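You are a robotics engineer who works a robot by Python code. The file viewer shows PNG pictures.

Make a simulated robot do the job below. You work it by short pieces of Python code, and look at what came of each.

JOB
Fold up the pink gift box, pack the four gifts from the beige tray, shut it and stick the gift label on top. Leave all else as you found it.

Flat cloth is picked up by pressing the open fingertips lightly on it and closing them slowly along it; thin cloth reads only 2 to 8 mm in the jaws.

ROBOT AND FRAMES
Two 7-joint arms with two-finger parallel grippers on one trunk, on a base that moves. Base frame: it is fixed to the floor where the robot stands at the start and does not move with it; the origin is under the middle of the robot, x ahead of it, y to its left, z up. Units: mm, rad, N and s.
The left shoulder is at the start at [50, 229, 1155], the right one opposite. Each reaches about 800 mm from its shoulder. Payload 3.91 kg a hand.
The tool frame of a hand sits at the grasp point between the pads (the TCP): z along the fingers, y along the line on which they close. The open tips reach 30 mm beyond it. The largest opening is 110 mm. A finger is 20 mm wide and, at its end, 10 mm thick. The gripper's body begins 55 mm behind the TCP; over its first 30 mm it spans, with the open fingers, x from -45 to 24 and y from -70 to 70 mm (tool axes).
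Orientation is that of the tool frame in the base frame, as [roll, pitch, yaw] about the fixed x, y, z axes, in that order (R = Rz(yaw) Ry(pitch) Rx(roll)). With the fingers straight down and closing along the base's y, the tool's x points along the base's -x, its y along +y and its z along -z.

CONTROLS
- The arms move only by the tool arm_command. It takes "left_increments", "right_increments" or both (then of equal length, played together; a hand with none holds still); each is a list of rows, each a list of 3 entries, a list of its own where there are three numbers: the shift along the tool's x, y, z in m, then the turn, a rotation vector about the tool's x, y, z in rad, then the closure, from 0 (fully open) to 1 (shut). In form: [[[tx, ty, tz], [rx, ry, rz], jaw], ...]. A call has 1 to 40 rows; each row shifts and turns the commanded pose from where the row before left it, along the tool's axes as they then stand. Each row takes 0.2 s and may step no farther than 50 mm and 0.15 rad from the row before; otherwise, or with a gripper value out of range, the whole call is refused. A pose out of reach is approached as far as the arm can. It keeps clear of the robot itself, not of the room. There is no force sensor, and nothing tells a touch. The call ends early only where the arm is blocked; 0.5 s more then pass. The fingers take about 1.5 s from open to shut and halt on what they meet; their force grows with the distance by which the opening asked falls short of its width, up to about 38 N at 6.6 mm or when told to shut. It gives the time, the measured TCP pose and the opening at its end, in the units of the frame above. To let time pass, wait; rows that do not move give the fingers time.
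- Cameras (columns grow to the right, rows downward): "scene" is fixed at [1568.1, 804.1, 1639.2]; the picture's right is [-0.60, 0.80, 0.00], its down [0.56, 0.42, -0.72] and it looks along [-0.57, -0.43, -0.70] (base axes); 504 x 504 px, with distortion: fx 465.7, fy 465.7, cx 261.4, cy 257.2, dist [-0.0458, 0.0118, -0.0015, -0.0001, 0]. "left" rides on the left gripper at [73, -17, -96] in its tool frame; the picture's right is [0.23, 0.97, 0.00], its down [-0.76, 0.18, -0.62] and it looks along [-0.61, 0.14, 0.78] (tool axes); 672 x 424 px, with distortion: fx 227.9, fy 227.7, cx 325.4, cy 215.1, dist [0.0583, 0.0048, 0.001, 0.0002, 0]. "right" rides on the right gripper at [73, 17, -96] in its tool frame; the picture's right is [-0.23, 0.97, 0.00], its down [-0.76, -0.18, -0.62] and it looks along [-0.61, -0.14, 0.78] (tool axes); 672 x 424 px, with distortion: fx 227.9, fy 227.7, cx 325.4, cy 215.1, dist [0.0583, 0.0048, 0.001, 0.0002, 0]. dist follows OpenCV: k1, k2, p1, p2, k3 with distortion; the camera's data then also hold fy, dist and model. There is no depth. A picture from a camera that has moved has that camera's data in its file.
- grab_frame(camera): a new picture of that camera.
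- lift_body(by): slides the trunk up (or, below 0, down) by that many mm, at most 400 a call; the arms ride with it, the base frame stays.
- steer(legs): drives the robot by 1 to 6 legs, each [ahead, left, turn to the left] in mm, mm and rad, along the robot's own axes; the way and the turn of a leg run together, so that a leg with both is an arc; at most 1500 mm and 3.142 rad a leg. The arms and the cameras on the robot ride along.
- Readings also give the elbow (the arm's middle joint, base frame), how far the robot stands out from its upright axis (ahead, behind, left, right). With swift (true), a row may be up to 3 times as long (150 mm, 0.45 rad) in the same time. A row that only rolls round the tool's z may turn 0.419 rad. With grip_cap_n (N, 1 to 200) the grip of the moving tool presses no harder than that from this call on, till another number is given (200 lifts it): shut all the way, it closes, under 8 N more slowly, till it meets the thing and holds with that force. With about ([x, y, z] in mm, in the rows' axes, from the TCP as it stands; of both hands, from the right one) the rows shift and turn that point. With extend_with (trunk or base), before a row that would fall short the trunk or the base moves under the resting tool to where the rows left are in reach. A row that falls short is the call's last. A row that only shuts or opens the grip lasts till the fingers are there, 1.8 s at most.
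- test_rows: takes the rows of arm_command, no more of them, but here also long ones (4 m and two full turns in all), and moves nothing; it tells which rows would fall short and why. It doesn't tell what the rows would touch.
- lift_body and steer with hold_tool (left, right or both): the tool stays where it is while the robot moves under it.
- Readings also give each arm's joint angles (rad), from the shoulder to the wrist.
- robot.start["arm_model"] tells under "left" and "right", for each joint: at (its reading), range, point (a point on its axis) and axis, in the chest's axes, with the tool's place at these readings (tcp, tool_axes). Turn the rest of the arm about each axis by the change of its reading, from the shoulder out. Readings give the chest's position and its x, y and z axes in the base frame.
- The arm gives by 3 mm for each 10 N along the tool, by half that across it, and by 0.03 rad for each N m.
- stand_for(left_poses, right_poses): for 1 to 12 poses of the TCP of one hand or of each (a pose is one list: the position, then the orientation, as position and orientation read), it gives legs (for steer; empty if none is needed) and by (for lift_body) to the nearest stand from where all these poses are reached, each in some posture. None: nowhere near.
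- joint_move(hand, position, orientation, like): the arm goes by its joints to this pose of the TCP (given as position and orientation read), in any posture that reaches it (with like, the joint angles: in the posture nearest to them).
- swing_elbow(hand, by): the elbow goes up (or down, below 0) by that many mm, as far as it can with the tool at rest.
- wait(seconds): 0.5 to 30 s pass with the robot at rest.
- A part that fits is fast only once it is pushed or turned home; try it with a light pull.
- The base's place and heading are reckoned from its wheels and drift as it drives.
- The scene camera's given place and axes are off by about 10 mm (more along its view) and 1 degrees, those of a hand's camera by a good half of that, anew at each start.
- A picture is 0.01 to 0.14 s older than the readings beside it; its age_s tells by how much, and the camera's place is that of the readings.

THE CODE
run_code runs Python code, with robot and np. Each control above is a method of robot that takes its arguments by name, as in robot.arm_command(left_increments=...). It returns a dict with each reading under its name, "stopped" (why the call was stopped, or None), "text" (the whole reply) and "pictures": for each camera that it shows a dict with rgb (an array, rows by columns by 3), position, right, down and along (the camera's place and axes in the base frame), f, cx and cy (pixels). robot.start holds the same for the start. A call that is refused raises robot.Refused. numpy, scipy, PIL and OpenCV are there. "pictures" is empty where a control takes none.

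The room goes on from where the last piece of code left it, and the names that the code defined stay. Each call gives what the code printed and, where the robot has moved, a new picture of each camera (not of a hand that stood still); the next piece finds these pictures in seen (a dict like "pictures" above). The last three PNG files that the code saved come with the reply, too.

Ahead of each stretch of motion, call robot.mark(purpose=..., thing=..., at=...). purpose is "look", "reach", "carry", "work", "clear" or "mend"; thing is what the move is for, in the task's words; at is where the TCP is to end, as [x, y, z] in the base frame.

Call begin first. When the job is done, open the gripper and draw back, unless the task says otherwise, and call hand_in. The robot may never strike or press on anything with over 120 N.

Request:
begin()

```text
The code runs in /workdir/runs/start0.
time: 0.0
left_position: [399.3, 405.9, 1101.3]
left_orientation: [3.141, 0.0, -3.14]
left_grip_width: 109.7
left_joint angles: [-0.339, 2.023, 0.464, 1.784, 2.004, -1.566, 0.393]
left_elbow: [113.0, 503.3, 1283.3]
right_position: [415.9, 9.0, 1093.8]
right_orientation: [-3.142, 0.0, -3.141]
right_grip_width: 109.9
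right_joint angles: [1.714, 0.208, -1.333, 1.592, -1.421, 1.833, -1.721]
right_elbow: [354.0, -275.8, 1204.5]
trunk travel left (down, up): [-375.0, 128.0]
robot x, y, heading: [2.9, -1.1, -0.0]
stands out: [461.0, 295.0, 574.0, 334.0]
chest position: [0.7, -0.8, 1155.2]
chest axes: [[1.0, 0.0, 0.0], [0.0, 1.0, 0.0], [0.0, 0.0, 1.0]]
at 0 s; pictures: scene, right, left
```

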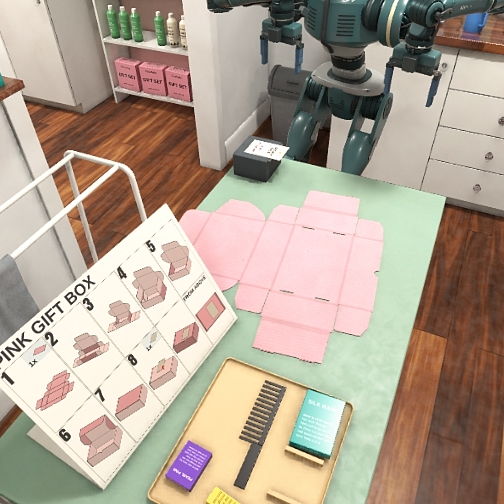

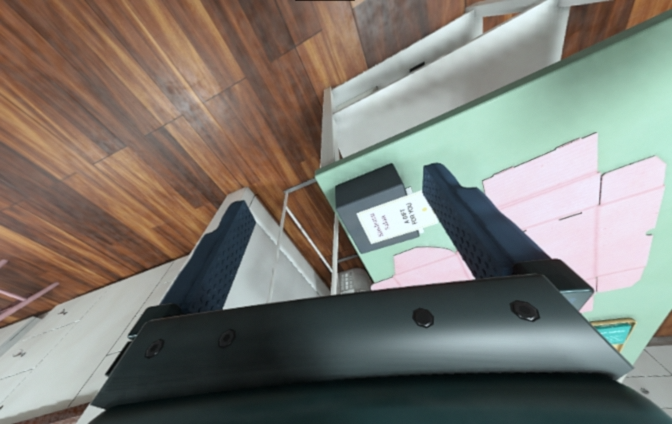

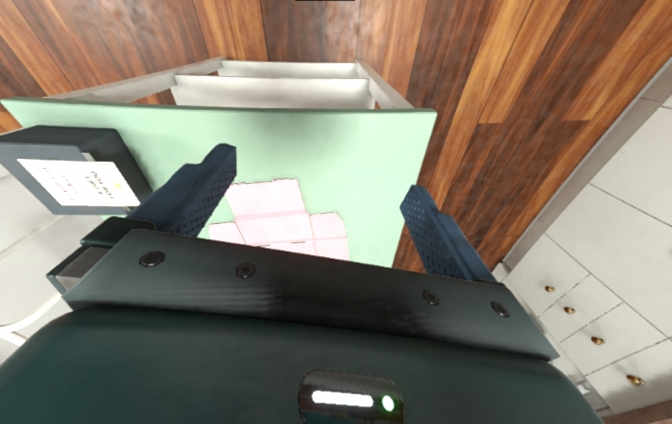

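```python
from PIL import Image
import cv2, json
print(robot.start.keys())
P=robot.start['pictures']
for k,v in P.items():
    print(k,{a:(b if a!='rgb' else b.shape) for a,b in v.items()})
print(robot.start['arm_model'])
im=Image.fromarray(P['scene']['rgb'])
im.crop((0,190,250,500)).resize((1250,1550),Image.LANCZOS).save('a.png')
im.crop((160,120,420,380)).resize((1300,1300),Image.LANCZOS).save('b.png')
im.crop((130,340,380,504)).resize((1250,820),Image.LANCZOS).save('c.png')
```

```text
dict_keys(['stopped', 'text', 'time', 'left_position', 'left_orientation', 'left_grip_width', 'left_joint angles', 'left_elbow', 'right_position', 'right_orientation', 'right_grip_width', 'right_joint angles', 'right_elbow', 'trunk travel left (down, up)', 'robot x, y, heading', 'stands out', 'chest position', 'chest axes', 'pictures', 'arm_model'])
scene {'position': array([1568.1,  804.1, 1639.2]), 'right': array([-0.5977,  0.8018,  0.    ]), 'down': array([ 0.5594,  0.417 , -0.7163]), 'along': array([-0.5743, -0.4281, -0.6978]), 'f': 465.7, 'cx': 261.4, 'cy': 257.2, 'fy': 465.7, 'dist': array([-0.0458,  0.0118, -0.0015, -0.0001,  0.    ]), 'model': 'radial', 'age_s': 0.027, 'rgb': (504, 504, 3)}
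right {'position': array([ 344.9,   26.2, 1189.6]), 'right': array([ 2.270e-01,  9.739e-01, -1.000e-04]), 'down': array([ 0.7624, -0.1777,  0.6222]), 'along': array([ 0.606 , -0.1413, -0.7829]), 'f': 227.9, 'cx': 325.4, 'cy': 215.1, 'fy': 227.7, 'dist': array([0.0583, 0.0048, 0.001 , 0.0002, 0.    ]), 'model': 'radial', 'age_s': 0.057, 'rgb': (424, 672, 3)}
left {'position': array([ 326.6,  388.5, 1197.4]), 'right': array([-2.287e-01,  9.735e-01,  8.000e-04]), 'down': array([0.7607, 0.1782, 0.6242]), 'along': array([ 0.6076,  0.1433, -0.7812]), 'f': 227.9, 'cx': 325.4, 'cy': 215.1, 'fy': 227.7, 'dist': array([0.0583, 0.0048, 0.001 , 0.0002, 0.    ]), 'model': 'radial', 'age_s': 0.038, 'rgb': (424, 672, 3)}
{'left': {'at': [-0.3379, 2.02231, 0.46426, 1.78442, 2.00399, -1.56486, 0.3927], 'range': [[-1.15192, 2.96706], [-0.40143, 2.56563], [-2.56563, 2.56563], [0.03491, 2.51327], [-2.86234, 2.86234], [-2.00713, 2.00713], [-3.00197, 3.00197]], 'point': [[50.0, 164.6, 0.0], [50.0, 229.0, 0.0], [63.5, 312.7, 38.3], [114.4, 504.0, 129.3], [210.1, 484.2, 137.1], [398.6, 406.3, 136.0], [398.7, 406.3, 81.0]], 'axis': [[0.0, -1.0, 0.0], [0.9434, 0.0, -0.3315], [-0.1446, -0.8998, -0.4116], [0.1557, 0.3901, -0.9075], [-0.9243, 0.3816, 0.0055], [-0.3816, -0.9243, -0.0003], [-0.0005, -0.0001, 1.0]], 'slides': [False, False, False, False, False, False, False], 'tcp': [398.7, 406.3, -54.0], 'tool_axes': [[-1.0, -0.0012, -0.0005], [-0.0012, 1.0, 0.0001], [0.0005, 0.0001, -1.0]]}, 'right': {'at': [1.71304, 0.20735, -1.33291, 1.59157, -1.42087, 1.83242, -1.72089], 'range': [[-1.15192, 2.96706], [-0.40143, 2.56563], [-2.56563, 2.56563], [0.03491, 2.51327], [-2.86234, 2.86234], [-2.00713, 2.00713], [-3.00197, 3.00197]], 'point': [[50.0, -164.6, 0.0], [50.0, -229.0, 0.0], [140.1, -248.1, 12.9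], [353.6, -273.8, 48.3], [386.9, -185.8, 76.0], [416.4, 9.0, 128.8], [416.4, 9.0, 73.8]], 'axis': [[0.0, -1.0, 0.0], [0.1418, 0.0, -0.9899], [0.9687, -0.2058, 0.1388], [-0.1859, -0.2307, 0.9551], [0.1445, 0.9551, 0.2588], [-0.9888, 0.1495, 0.0], [0.0, 0.0, -1.0]], 'slides': [False, False, False, False, False, False, False], 'tcp': [416.4, 9.0, -61.2], 'tool_axes': [[-1.0, 0.0001, 0.0], [0.0001, 1.0, 0.0], [0.0, 0.0, -1.0]]}}
at 0 s; pictures: a.png, b.png, c.png
```

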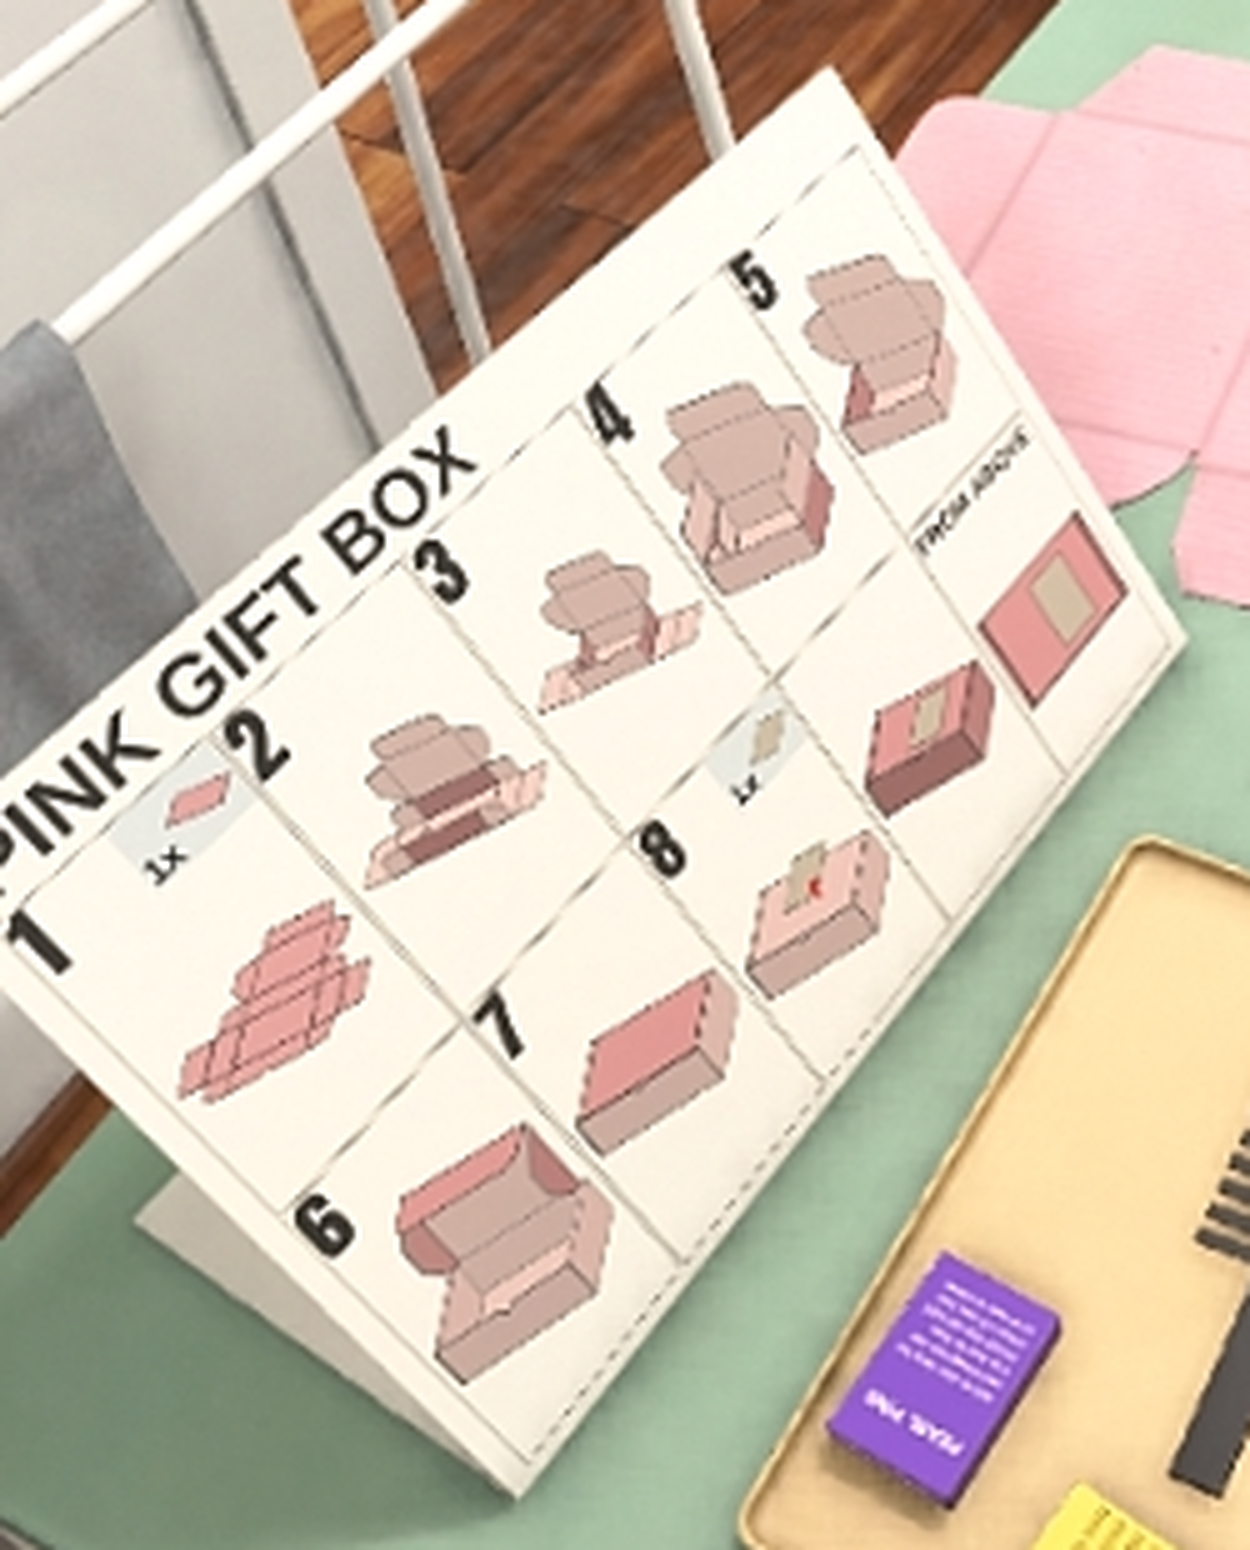

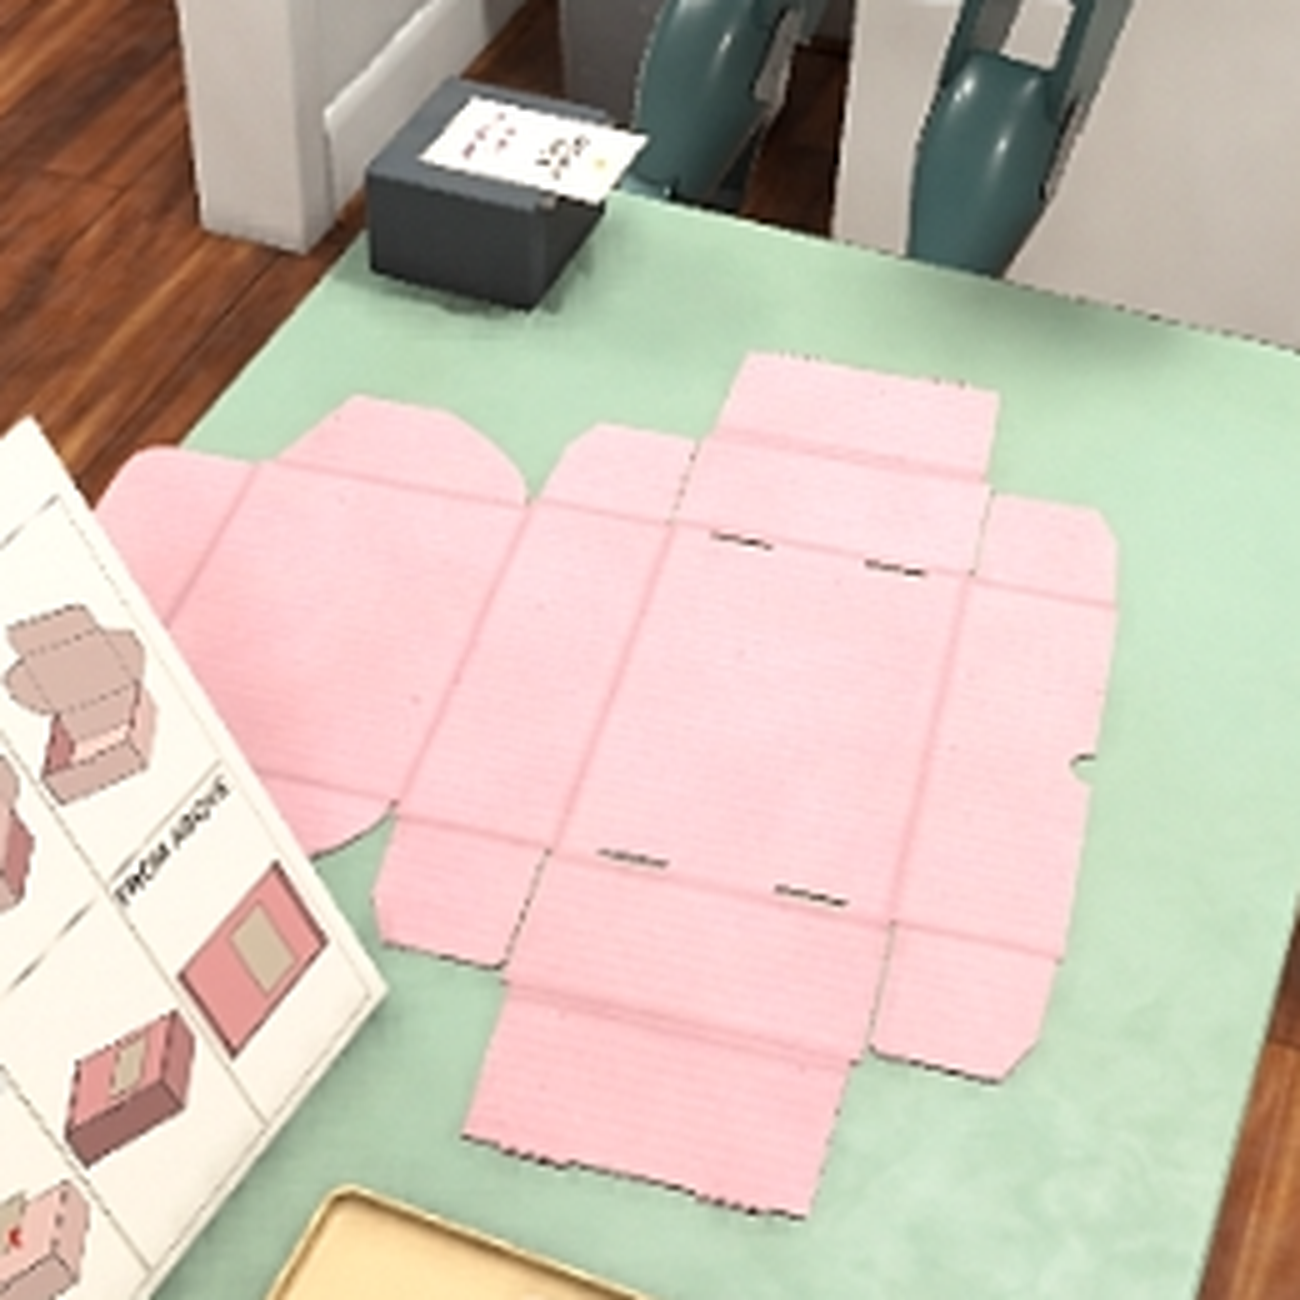

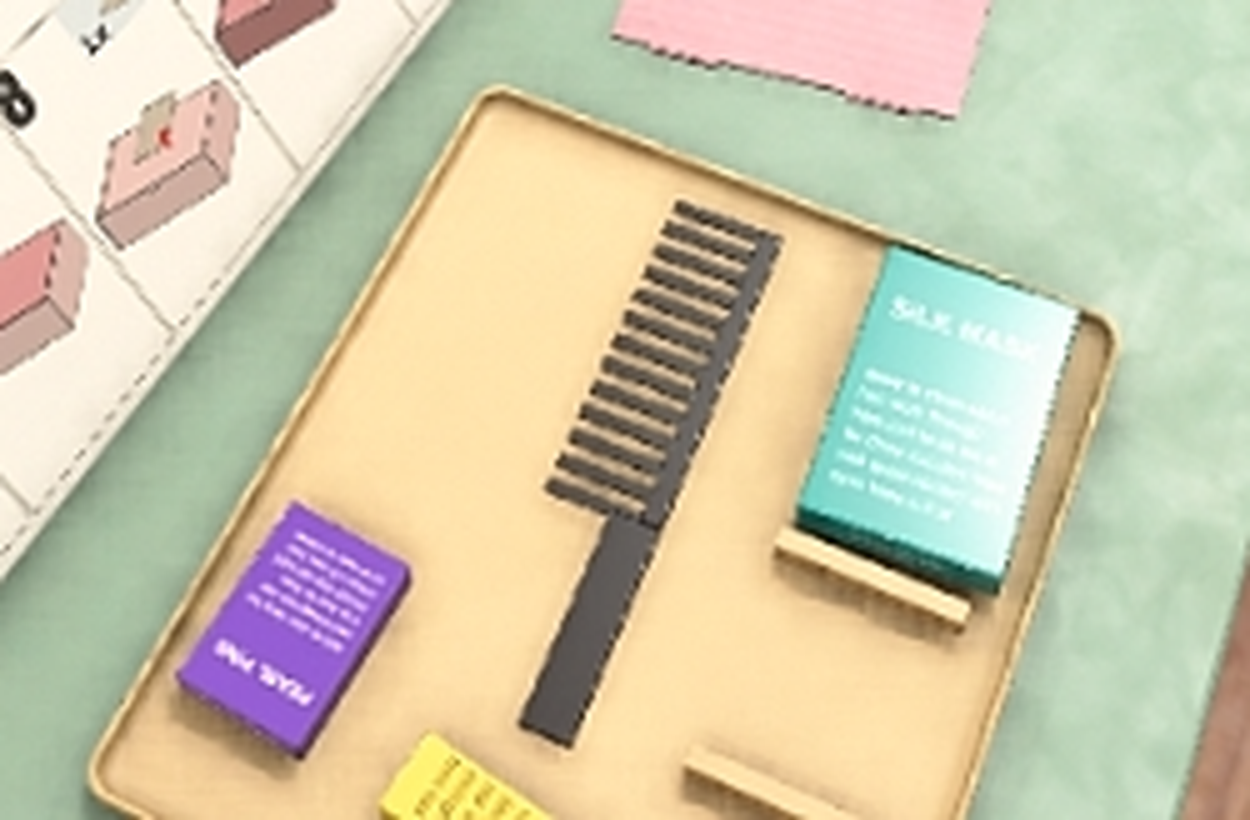

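```python
from scipy.spatial.transform import Rotation as Rot
np.set_printoptions(precision=1,suppress=True,linewidth=160)
def KD(c):
    return np.array([[c['f'],0,c['cx']],[0,c['fy'],c['cy']],[0,0,1.]]),np.array(c['dist'],float)
def Rc(c): 
    M=np.array([c['right'],c['down'],c['along']],float)
    u,s,vt=np.linalg.svd(M); return u@vt
def ray(c,uv):
    K,D=KD(c)
    p=cv2.undistortPointsIter(np.array(uv,float).reshape(-1,1,2),K,D,None,None,(cv2.TERM_CRITERIA_COUNT|cv2.TERM_CRITERIA_EPS,50,1e-9)).reshape(-1,2)
    d=np.c_[p,np.ones(len(p))]@Rc(c)
    return d/np.linalg.norm(d,axis=1)[:,None]
def onz(c,uv,z):
    d=ray(c,uv);o=np.array(c['position'])
    return o+d*((z-o[2])/d[:,2])[:,None]
def proj(c,X):
    K,D=KD(c)
    Xc=(np.array(X,float).reshape(-1,3)-c['position'])@Rc(c).T
    p,_=cv2.projectPoints(Xc,np.zeros(3),np.zeros(3),K,D)
    return p.reshape(-1,2)
def tri(obs):
    A=np.zeros((3,3));b=np.zeros(3)
    for c,uv in obs:
        d=ray(c,[uv])[0];M=np.eye(3)-np.outer(d,d);A+=M;b+=M@c['position']
    X=np.linalg.solve(A,b)
    return X,[np.round(proj(c,X)[0]-uv,1) for c,uv in obs]
def crop(c,box,s,name,grid=20):
    from PIL import ImageDraw
    im=Image.fromarray(c['rgb'] if isinstance(c,dict) else c).crop(box).resize((int((box[2]-box[0])*s),int((box[3]-box[1])*s)),Image.BICUBIC)
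    d=ImageDraw.Draw(im)
    if grid:
        for x in range((box[0]//grid+1)*grid,box[2],grid):
            X=(x+.5-box[0])*s;d.line([X,0,X,8],fill='red');d.text((X+2,8),str(x),fill='red')
        for y in range((box[1]//grid+1)*grid,box[3],grid):
            Y=(y+.5-box[1])*s;d.line([0,Y,8,Y],fill='red');d.text((10,Y-4),str(y),fill='red')
    im.save(name);return im
S0,R0,L0=P['scene'],P['right'],P['left']
crop(R0,(300,100,672,380),4,'a.png')
crop(L0,(0,80,450,280),3.5,'b.png')
```

```text
at 0 s; pictures: a.png, b.png
```

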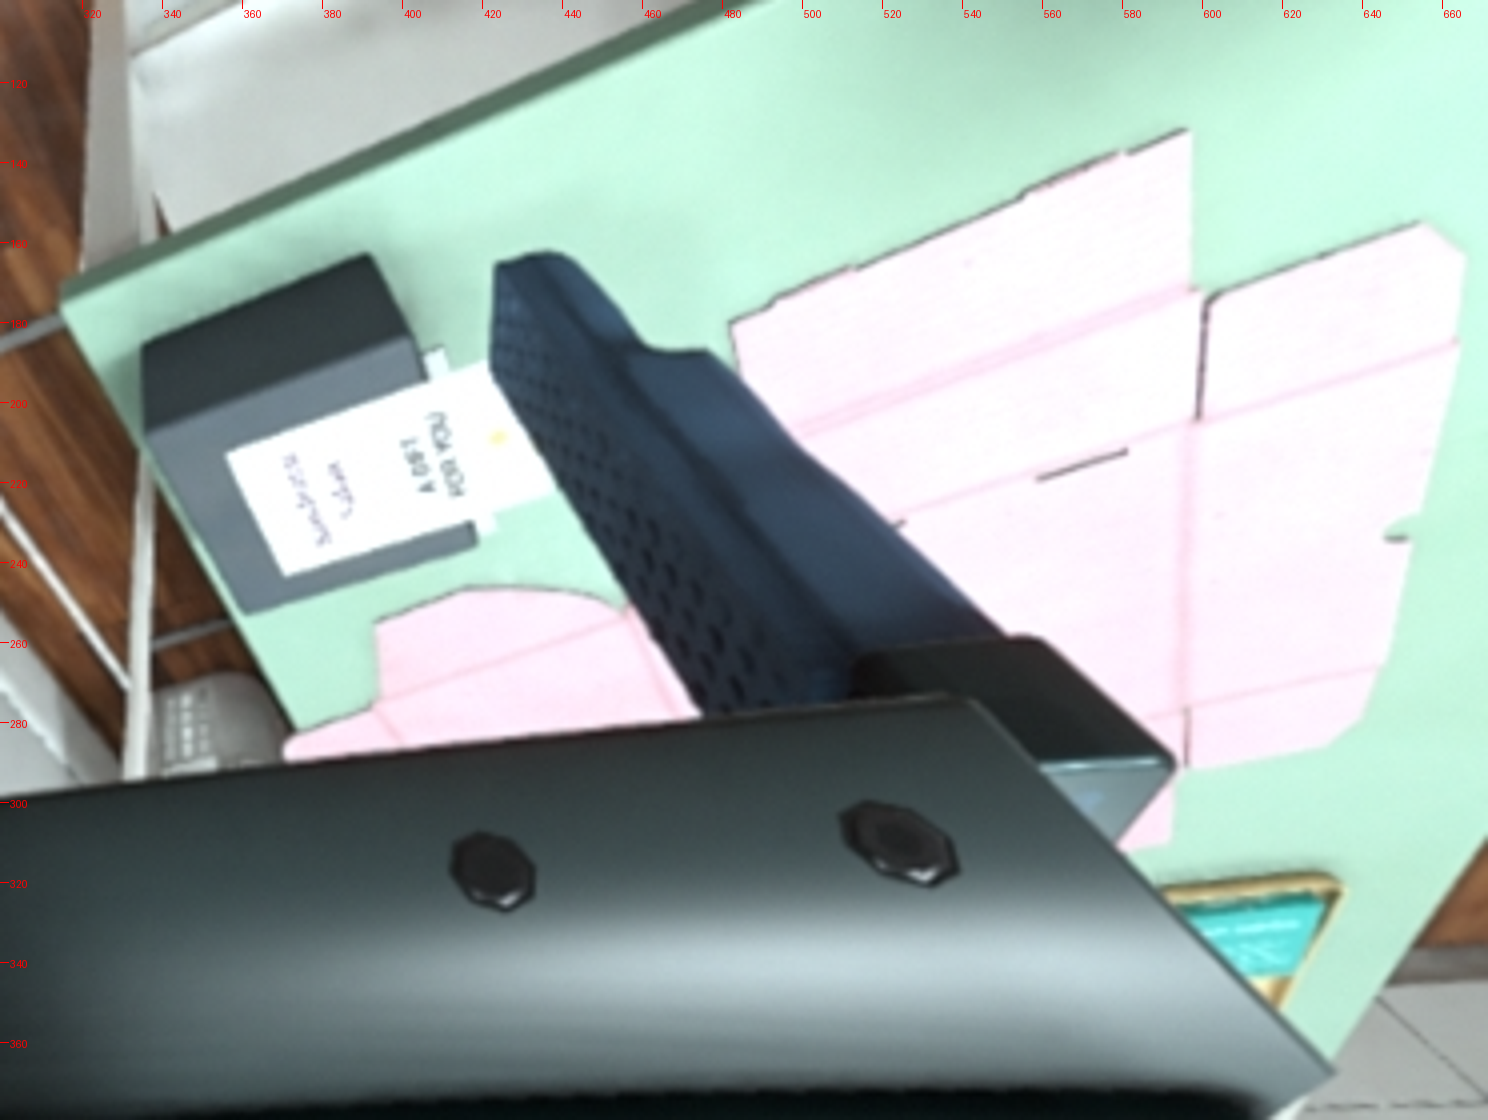

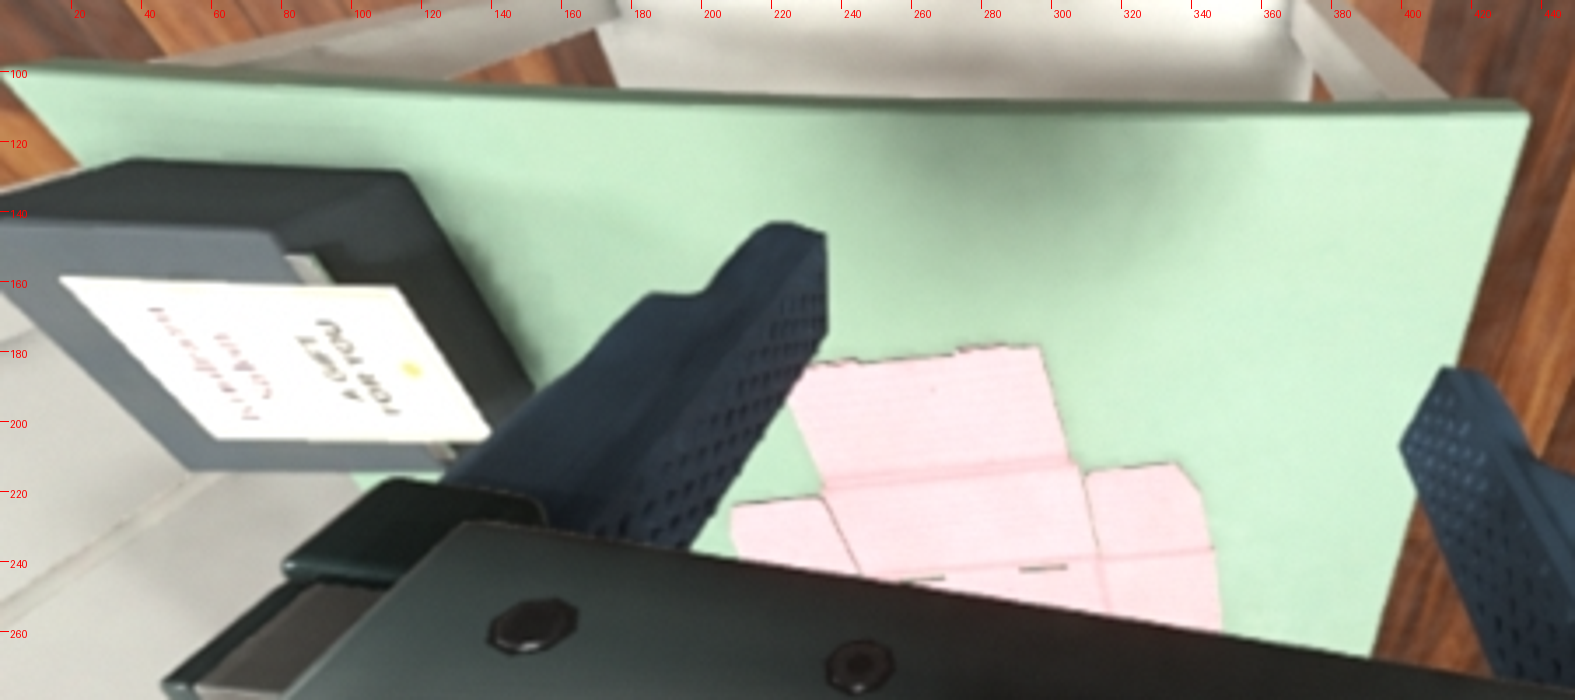

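```python
pts={
'innerA':[(S0,(359.1,197.9)),(R0,(596.8,132)),(L0,(296.6,178.6))],
'innerB':[(S0,(309.1,190.1)),(R0,(482,180.3))],
'basecorner':[(S0,(354.1,234.1)),(R0,(598.8,204.5)),(L0,(313.2,238))],
'ear':[(S0,(379.5,221.1)),(R0,(655.3,155)),(L0,(335.2,211.8))],
'tab':[(S0,(445,197)),(L0,(436.6,112.9))],
'l1':[(S0,(254.5,138.9)),(R0,(356,212.8)),(L0,(16.6,158.6))],
'l2':[(S0,(243.1,151.5)),(R0,(370.8,243.8)),(L0,(60.9,204.6))],
'l3':[(S0,(289.5,146.5)),(L0,(113.2,161.5))],
'l4':[(S0,(279.9,160.5)),(L0,(141,205.5))],
'farear':[(S0,(359.9,335.7)),(R0,(631,285))],
'farinner':[(S0,(320.7,363)),(R0,(591.5,309.5))],
}
for k,o in pts.items():
    print(k,*tri(o))
    if len(o)==3: print('   hands',*tri(o[1:]))
```

```text
innerA [548.7 384.8 832.4] [array([-2.1,  0.8]), array([ 7.6, -8.6]), array([-0.9,  4.1])]
   hands [554.5 385.  824.6] [array([ 0. , -6.1]), array([-0.9,  4.6])]
innerB [602.9 249.4 834.4] [array([-2.3,  0.1]), array([ 4.2, -2.3])]
basecorner [694.2 446.  831. ] [array([-3. ,  0.5]), array([ 4.7, -6.9]), array([-0.3,  4. ])]
   hands [702.2 445.9 824.2] [array([-1.5, -5.5]), array([-0.9,  4.3])]
ear [608.3 475.9 831.7] [array([-3.2,  0.8]), array([ 8.5, -8.6]), array([0.1, 4.1])]
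   hands [614.8 475.7 824.7] [array([-0.7, -6.1]), array([-0.9,  4.3])]
tab [383.1 579.9 825.8] [array([-1.8,  0.3]), array([ 3.8, -0.5])]
l1 [563.8  27.3 903.3] [array([-0.5,  1.1]), array([ 1.9, -5. ]), array([-9.3,  4. ])]
   hands [571.5  23.  893.5] [array([-0.7, -4.4]), array([-1.2,  5.3])]
l2 [638.   41.8 901.9] [array([-0.4,  0.8]), array([ 1.2, -4.9]), array([-6.7,  4.6])]
   hands [645.6  38.6 894.5] [array([-0.7, -4.6]), array([-2.1,  5.1])]
l3 [532.9 140.6 902.7] [array([0.8, 1.1]), array([-4.3,  0.4])]
l4 [606.5 155.7 899.2] [array([0.4, 0.5]), array([-1.7,  0.3])]
farear [979.  613.8 834.6] [array([-4.2,  0.6]), array([ 6.5, -0.7])]
farinner [1084.7  581.4  834.1] [array([-4.5,  0.1]), array([ 5. , -0.8])]
at 0 s; pictures: none, as the robot has not moved
```

```python
from PIL import ImageDraw
def topview(c,z,xr,yr,s,name=None,grid=50):
    # picture up = +x, left = +y
    xs=np.arange(xr[1],xr[0],-1/s);ys=np.arange(yr[1],yr[0],-1/s)
    Y,X=np.meshgrid(ys,xs)
    W=np.c_[X.ravel(),Y.ravel(),np.full(X.size,z)]
    Xc=(W-c['position'])@Rc(c).T
    x=Xc[:,0]/Xc[:,2];y=Xc[:,1]/Xc[:,2];k=c['dist'];r2=x*x+y*y
    f=1+k[0]*r2+k[1]*r2*r2
    u=(x*f+2*k[2]*x*y+k[3]*(r2+2*x*x))*c['f']+c['cx'];v=(y*f+k[2]*(r2+2*y*y)+2*k[3]*x*y)*c['fy']+c['cy']
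    u[Xc[:,2]<0]=-10
    im=cv2.remap(c['rgb'],u.reshape(X.shape).astype('f4'),v.reshape(X.shape).astype('f4'),cv2.INTER_CUBIC)
    im=Image.fromarray(im);d=ImageDraw.Draw(im)
    if grid:
        for x in range(int(np.ceil(xr[0]/grid))*grid,int(xr[1]),grid):
            r=(xr[1]-x)*s;d.line([0,r,10,r],fill='blue');d.text((12,r-5),str(x),fill='blue')
            for y in range(int(np.ceil(yr[0]/grid))*grid,int(yr[1]),grid):
                cc=(yr[1]-y)*s;d.line([cc-2,r,cc+2,r],fill='blue');d.line([cc,r-2,cc,r+2],fill='blue')
        for y in range(int(np.ceil(yr[0]/grid))*grid,int(yr[1]),grid):
            cc=(yr[1]-y)*s;d.line([cc,0,cc,10],fill='blue');d.text((cc-8,12),str(y),fill='blue')
    if name: im.save(name)
    return im
topview(S0,830,(300,1600),(-150,1000),1.2,'a.png');
```

```text
at 0 s; pictures: a.png
```

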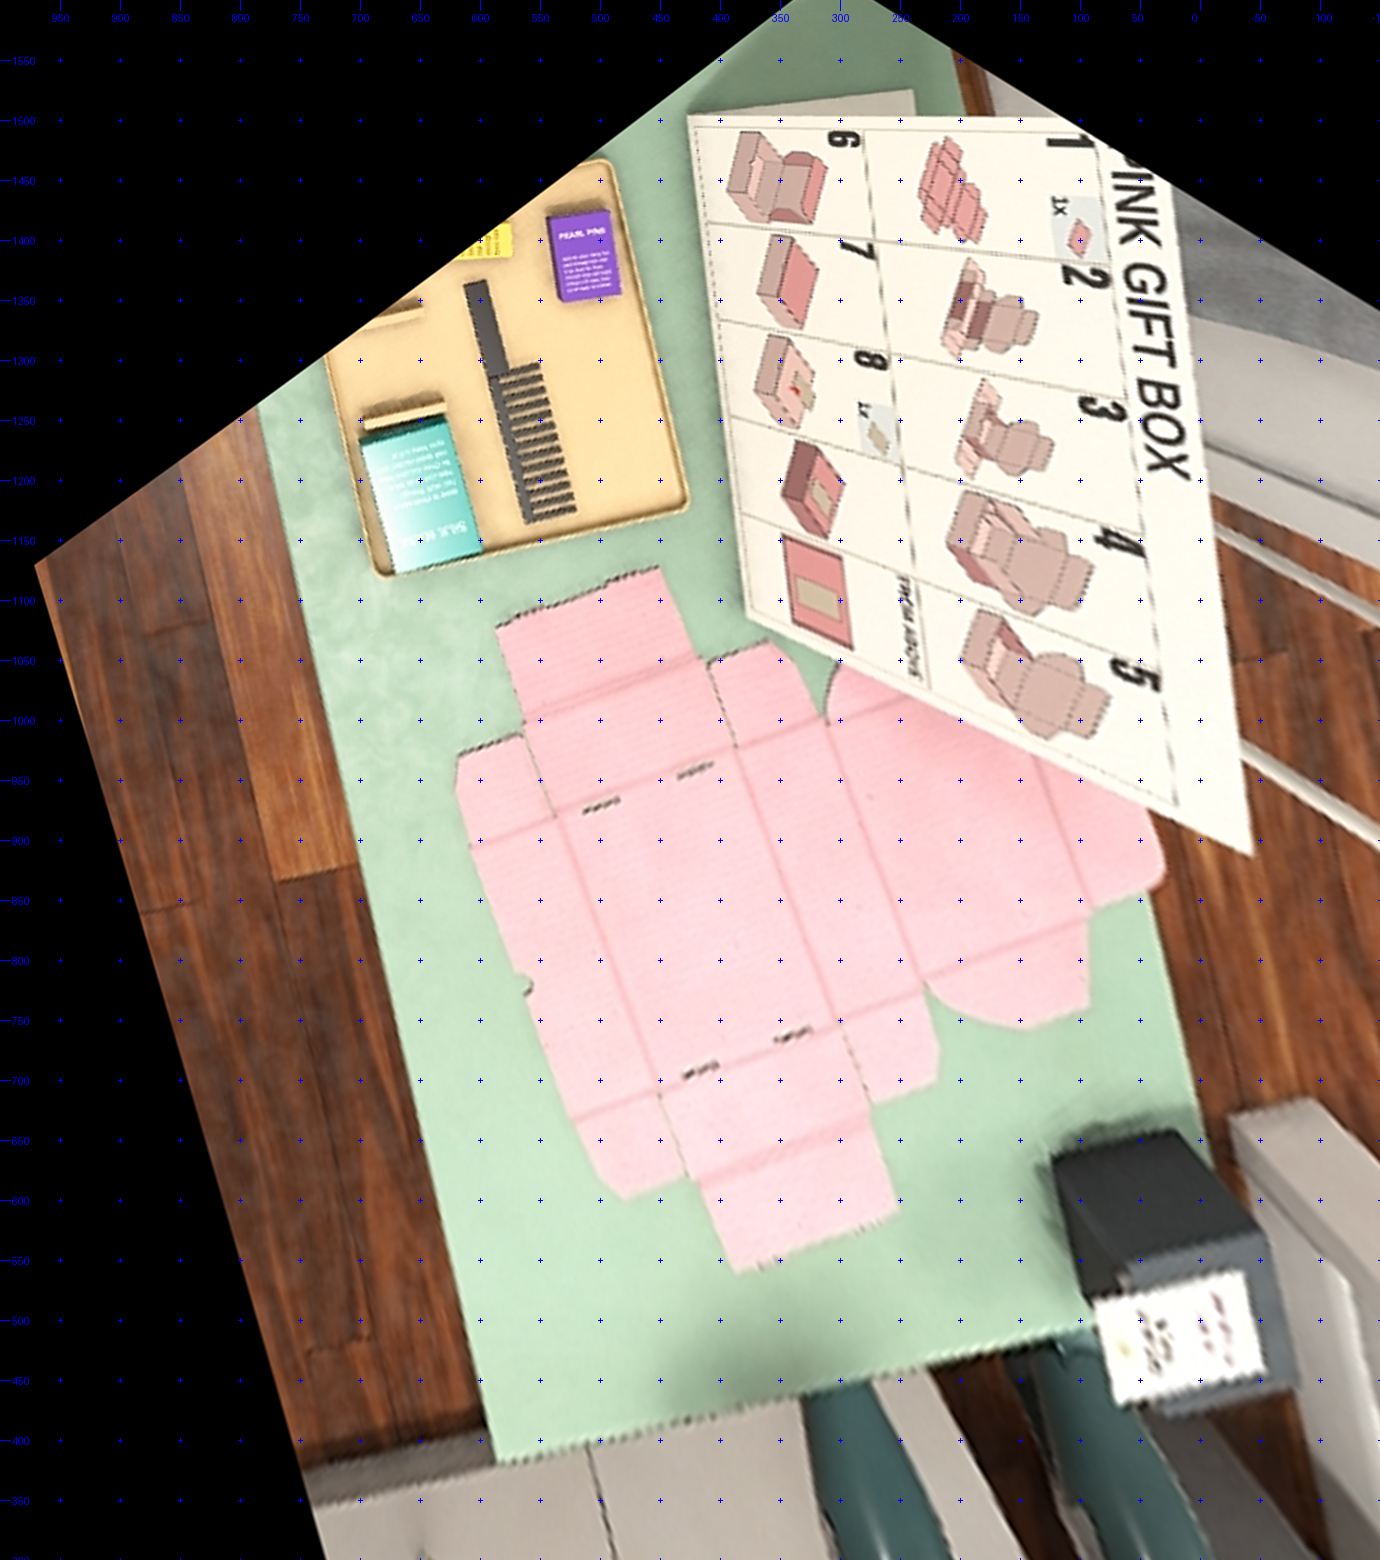

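```python
a=topview(S0,0,(-1500,1800),(-1500,2000),0.3,grid=250)
b=topview(L0,0,(-1500,3000),(-1500,3000),0.25,grid=250)
a.save('a.png');b.save('b.png')
Image.fromarray(S0['rgb']).resize((1260,1260),Image.LANCZOS).save('c.png')
```

```text
at 0 s; pictures: a.png, b.png, c.png
```

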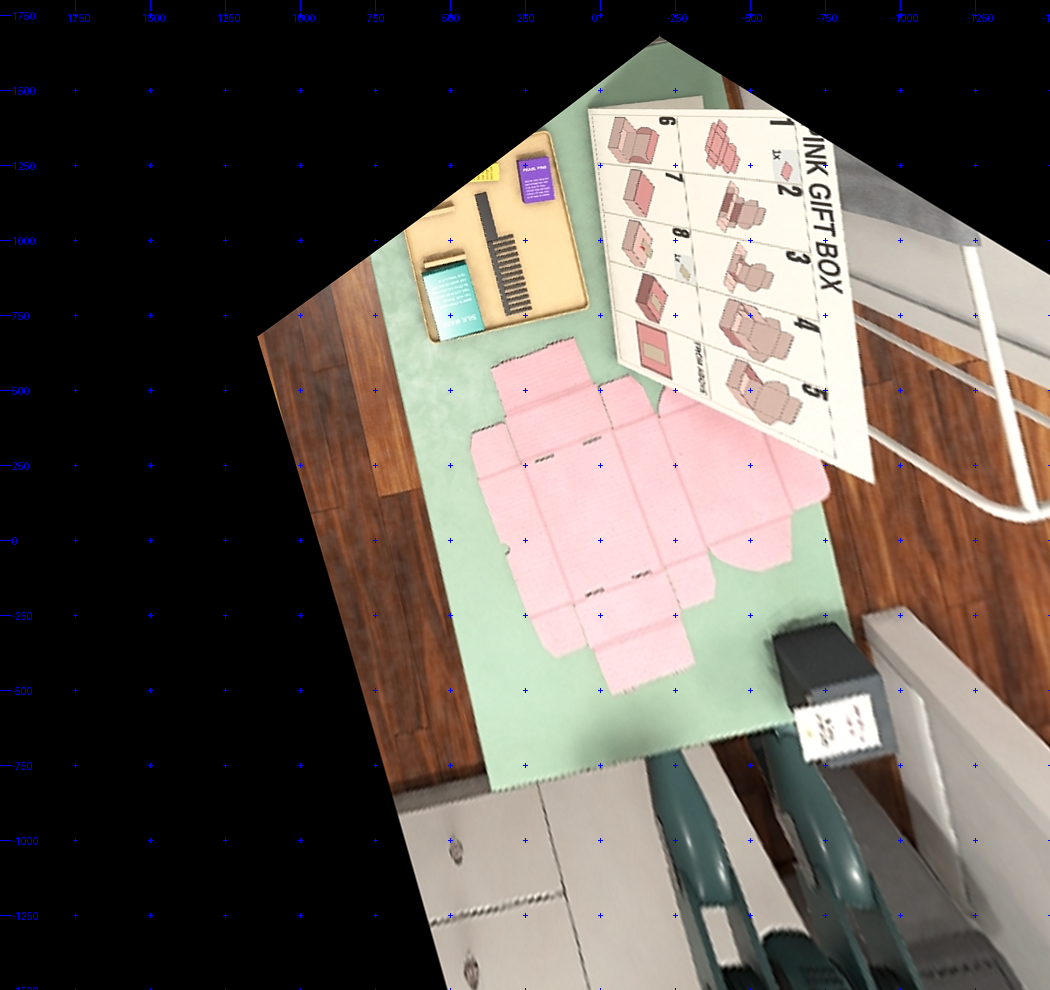

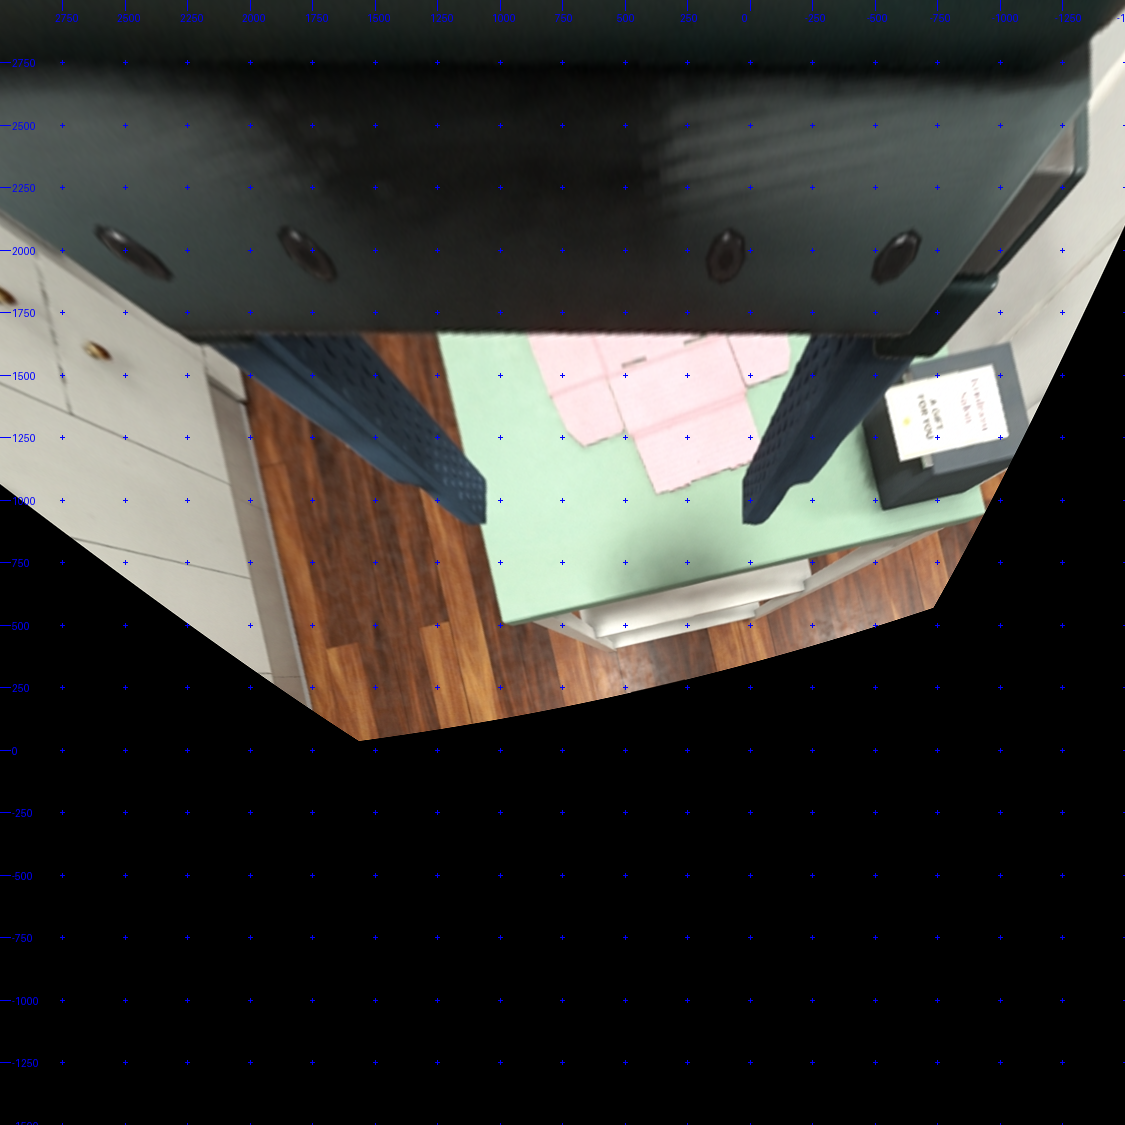

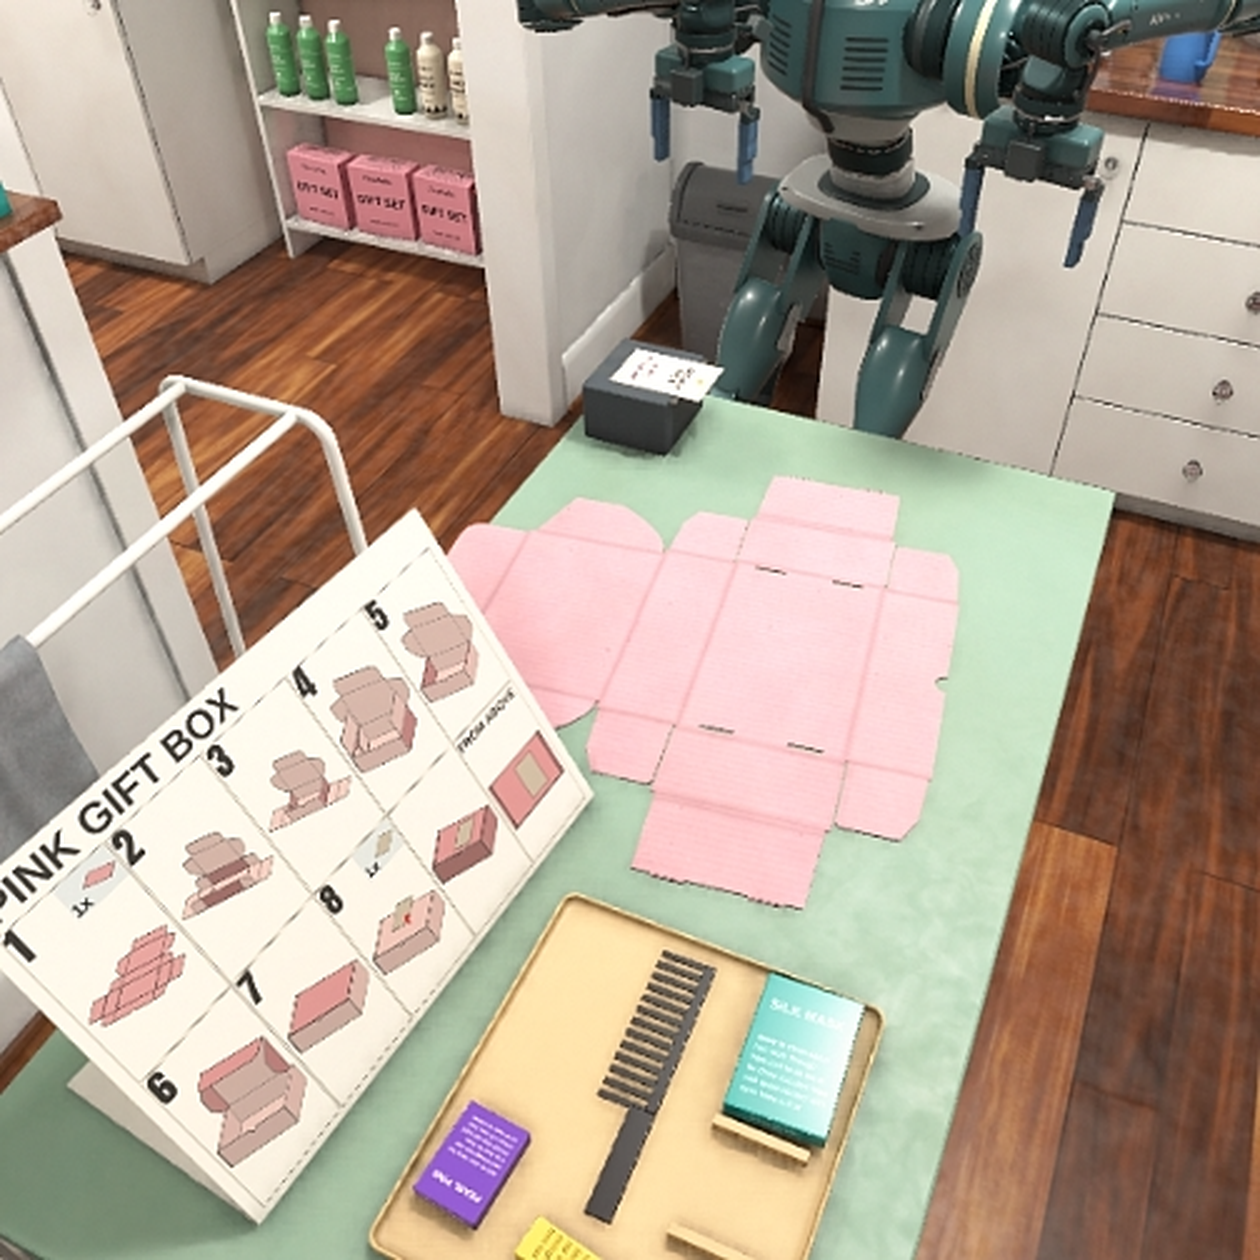

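```python
th=np.radians(-77.3)
def down(yaw): return [np.pi,0,np.pi+yaw]
for L,R in [([[1000,480,870]+down(th)],[[660,380,870]+down(th)]),([[1000,380,870]+down(th)],[[760,300,870]+down(th)]),([[1300,600,870]+down(th),[1000,480,870]+down(th)],[[800,400,870]+down(th)])]:
    try:
        r=robot.stand_for(left_poses=L,right_poses=R); print(r['text'] if isinstance(r,dict) else r)
    except Exception as e: print('E',e)
r=robot.test_rows(left_increments=[[[-0.3,0,0.2],[0,0,0],0]]);print(r)
```

```text
legs: [[750.0, 975.0, 0.0], [0.0, 0.0, -1.047]]
by: 0.0
legs: None
by: None
legs: [[750.0, 975.0, 0.0], [0.0, 0.0, -1.047]]
by: 0.0
{'stopped': None, 'text': 'left hand would fall short: row 1 (row 1: joint 1, 2 at its end (1 is at the shoulder); short by 134.0 mm and 0.0 rad; no clear posture reaches the last pose from here; it does with the base 200.0 mm ahead and 0.0 to the left; with extend_with the robot looks for a place from which the rows are in reach)', 'left hand would fall short': 'row 1 (row 1: joint 1, 2 at its end (1 is at the shoulder); short by 134.0 mm and 0.0 rad; no clear posture reaches the last pose from here; it does with the base 200.0 mm ahead and 0.0 to the left; with extend_with the robot looks for a place from which the rows are in reach)', 'pictures': {}}
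at 0 s; pictures: scene
```

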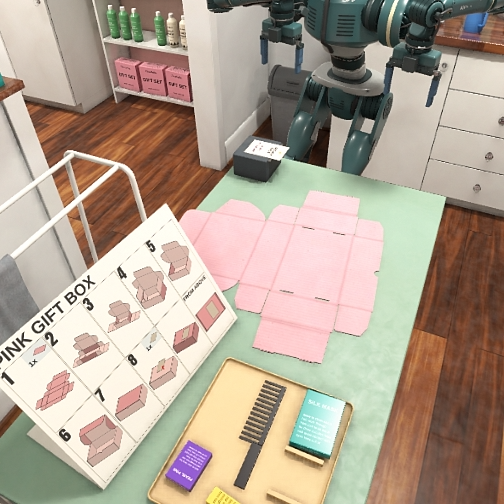

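```python
LOG=[]
def keep(r):
    global ST
    if 'left_position' in r: ST=r
    LOG.append(r); return r
def brief(r):
    print('t',r.get('time'),'stopped',r['stopped'])
    for h in('left','right'):
        print(h,r[h+'_position'],np.round(r[h+'_orientation'],3).tolist(),'w',r[h+'_grip_width'],'q',np.round(r[h+'_joint angles'],2).tolist(),'el',r[h+'_elbow'])
    print('base',r['robot x, y, heading'],'chest',r['chest position'],'out',r['stands out'])
robot.mark(purpose='reach',thing='pink gift box',at=[780,650,1100])
r=keep(robot.steer(legs=[[-40,570,0]]));brief(r);print(r['text'])
PA=r['pictures']
```

```text
t 5.7 stopped None
left [363.3, 964.9, 1101.2] [-3.141, -0.001, 3.133] w 109.7 q [-0.34, 2.02, 0.46, 1.78, 2.0, -1.57, 0.39] el [81.6, 1059.9, 1283.7]
right [378.0, 567.1, 1093.6] [-3.14, -0.002, 3.133] w 109.9 q [1.71, 0.21, -1.33, 1.59, -1.42, 1.83, -1.72] el [312.0, 284.8, 1205.2]
base [-35.9, 561.2, -0.005] chest [-39.4, 560.9, 1154.8] out [461.0, 295.0, 574.0, 334.0]
time: 5.7
left_position: [363.3, 964.9, 1101.2]
left_orientation: [-3.141, -0.001, 3.133]
left_grip_width: 109.7
left_joint angles: [-0.339, 2.023, 0.464, 1.784, 2.004, -1.566, 0.393]
left_elbow: [81.6, 1059.9, 1283.7]
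right_position: [378.0, 567.1, 1093.6]
right_orientation: [-3.14, -0.002, 3.133]
right_grip_width: 109.9
right_joint angles: [1.714, 0.208, -1.333, 1.592, -1.421, 1.833, -1.721]
right_elbow: [312.0, 284.8, 1205.2]
trunk travel left (down, up): [-375.0, 128.0]
robot x, y, heading: [-35.9, 561.2, -0.005]
stands out: [461.0, 295.0, 574.0, 334.0]
chest position: [-39.4, 560.9, 1154.8]
chest axes: [[1.0, -0.0081, 0.0], [0.0081, 1.0, -0.0002], [0.0, 0.0002, 1.0]]
at 6 s; pictures: scene, right, left
```

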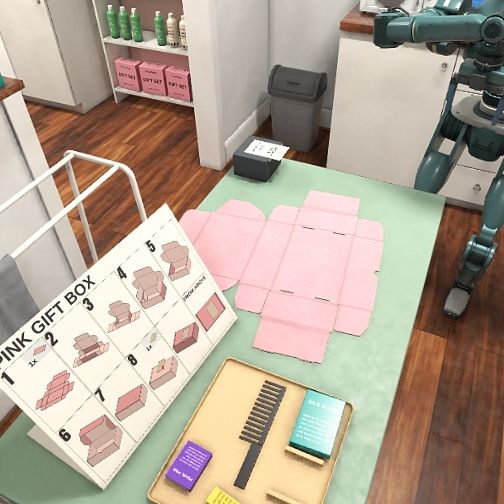

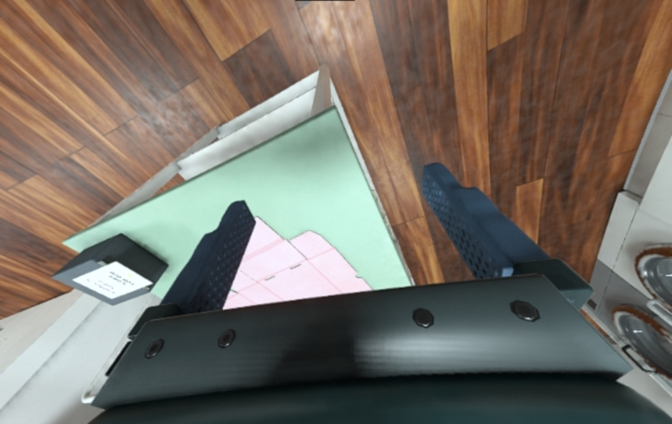

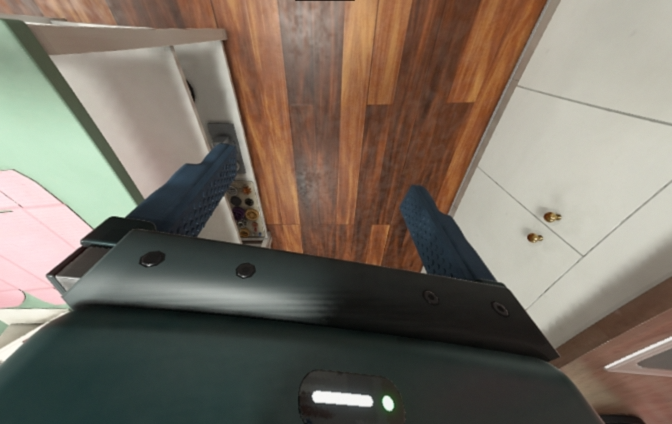

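```python
def arc_leg(cur,tgt):
    d=np.array(tgt[:2])-cur[:2];a=tgt[2]-cur[2]
    ang=-cur[2]-a/2
    k=1 if abs(a)<1e-6 else (a/2)/np.sin(a/2)
    c,s=np.cos(ang),np.sin(ang)
    return [float(k*(c*d[0]-s*d[1])),float(k*(s*d[0]+c*d[1])),float(a)]
leg=arc_leg(np.array(ST['robot x, y, heading']),[661,1029,th]);print(leg)
r=keep(robot.steer(legs=[leg]));brief(r)
PB=r['pictures']
```

```text
[269.95820618660207, 864.8780155080251, -1.3441395117916168]
t 13.7 stopped None
left [1142.3, 716.8, 1101.7] [-3.139, -0.002, 1.778] w 109.7 q [-0.34, 2.02, 0.46, 1.78, 2.0, -1.57, 0.39] el [1178.1, 1015.3, 1280.5]
right [757.3, 618.1, 1093.6] [-3.142, -0.001, 1.778] w 109.9 q [1.71, 0.21, -1.33, 1.59, -1.42, 1.83, -1.72] el [468.0, 620.7, 1205.7]
base [664.5, 1025.4, -1.366] chest [661.2, 1023.8, 1155.2] out [461.0, 295.0, 574.0, 334.0]
at 14 s; pictures: scene, right, left
```

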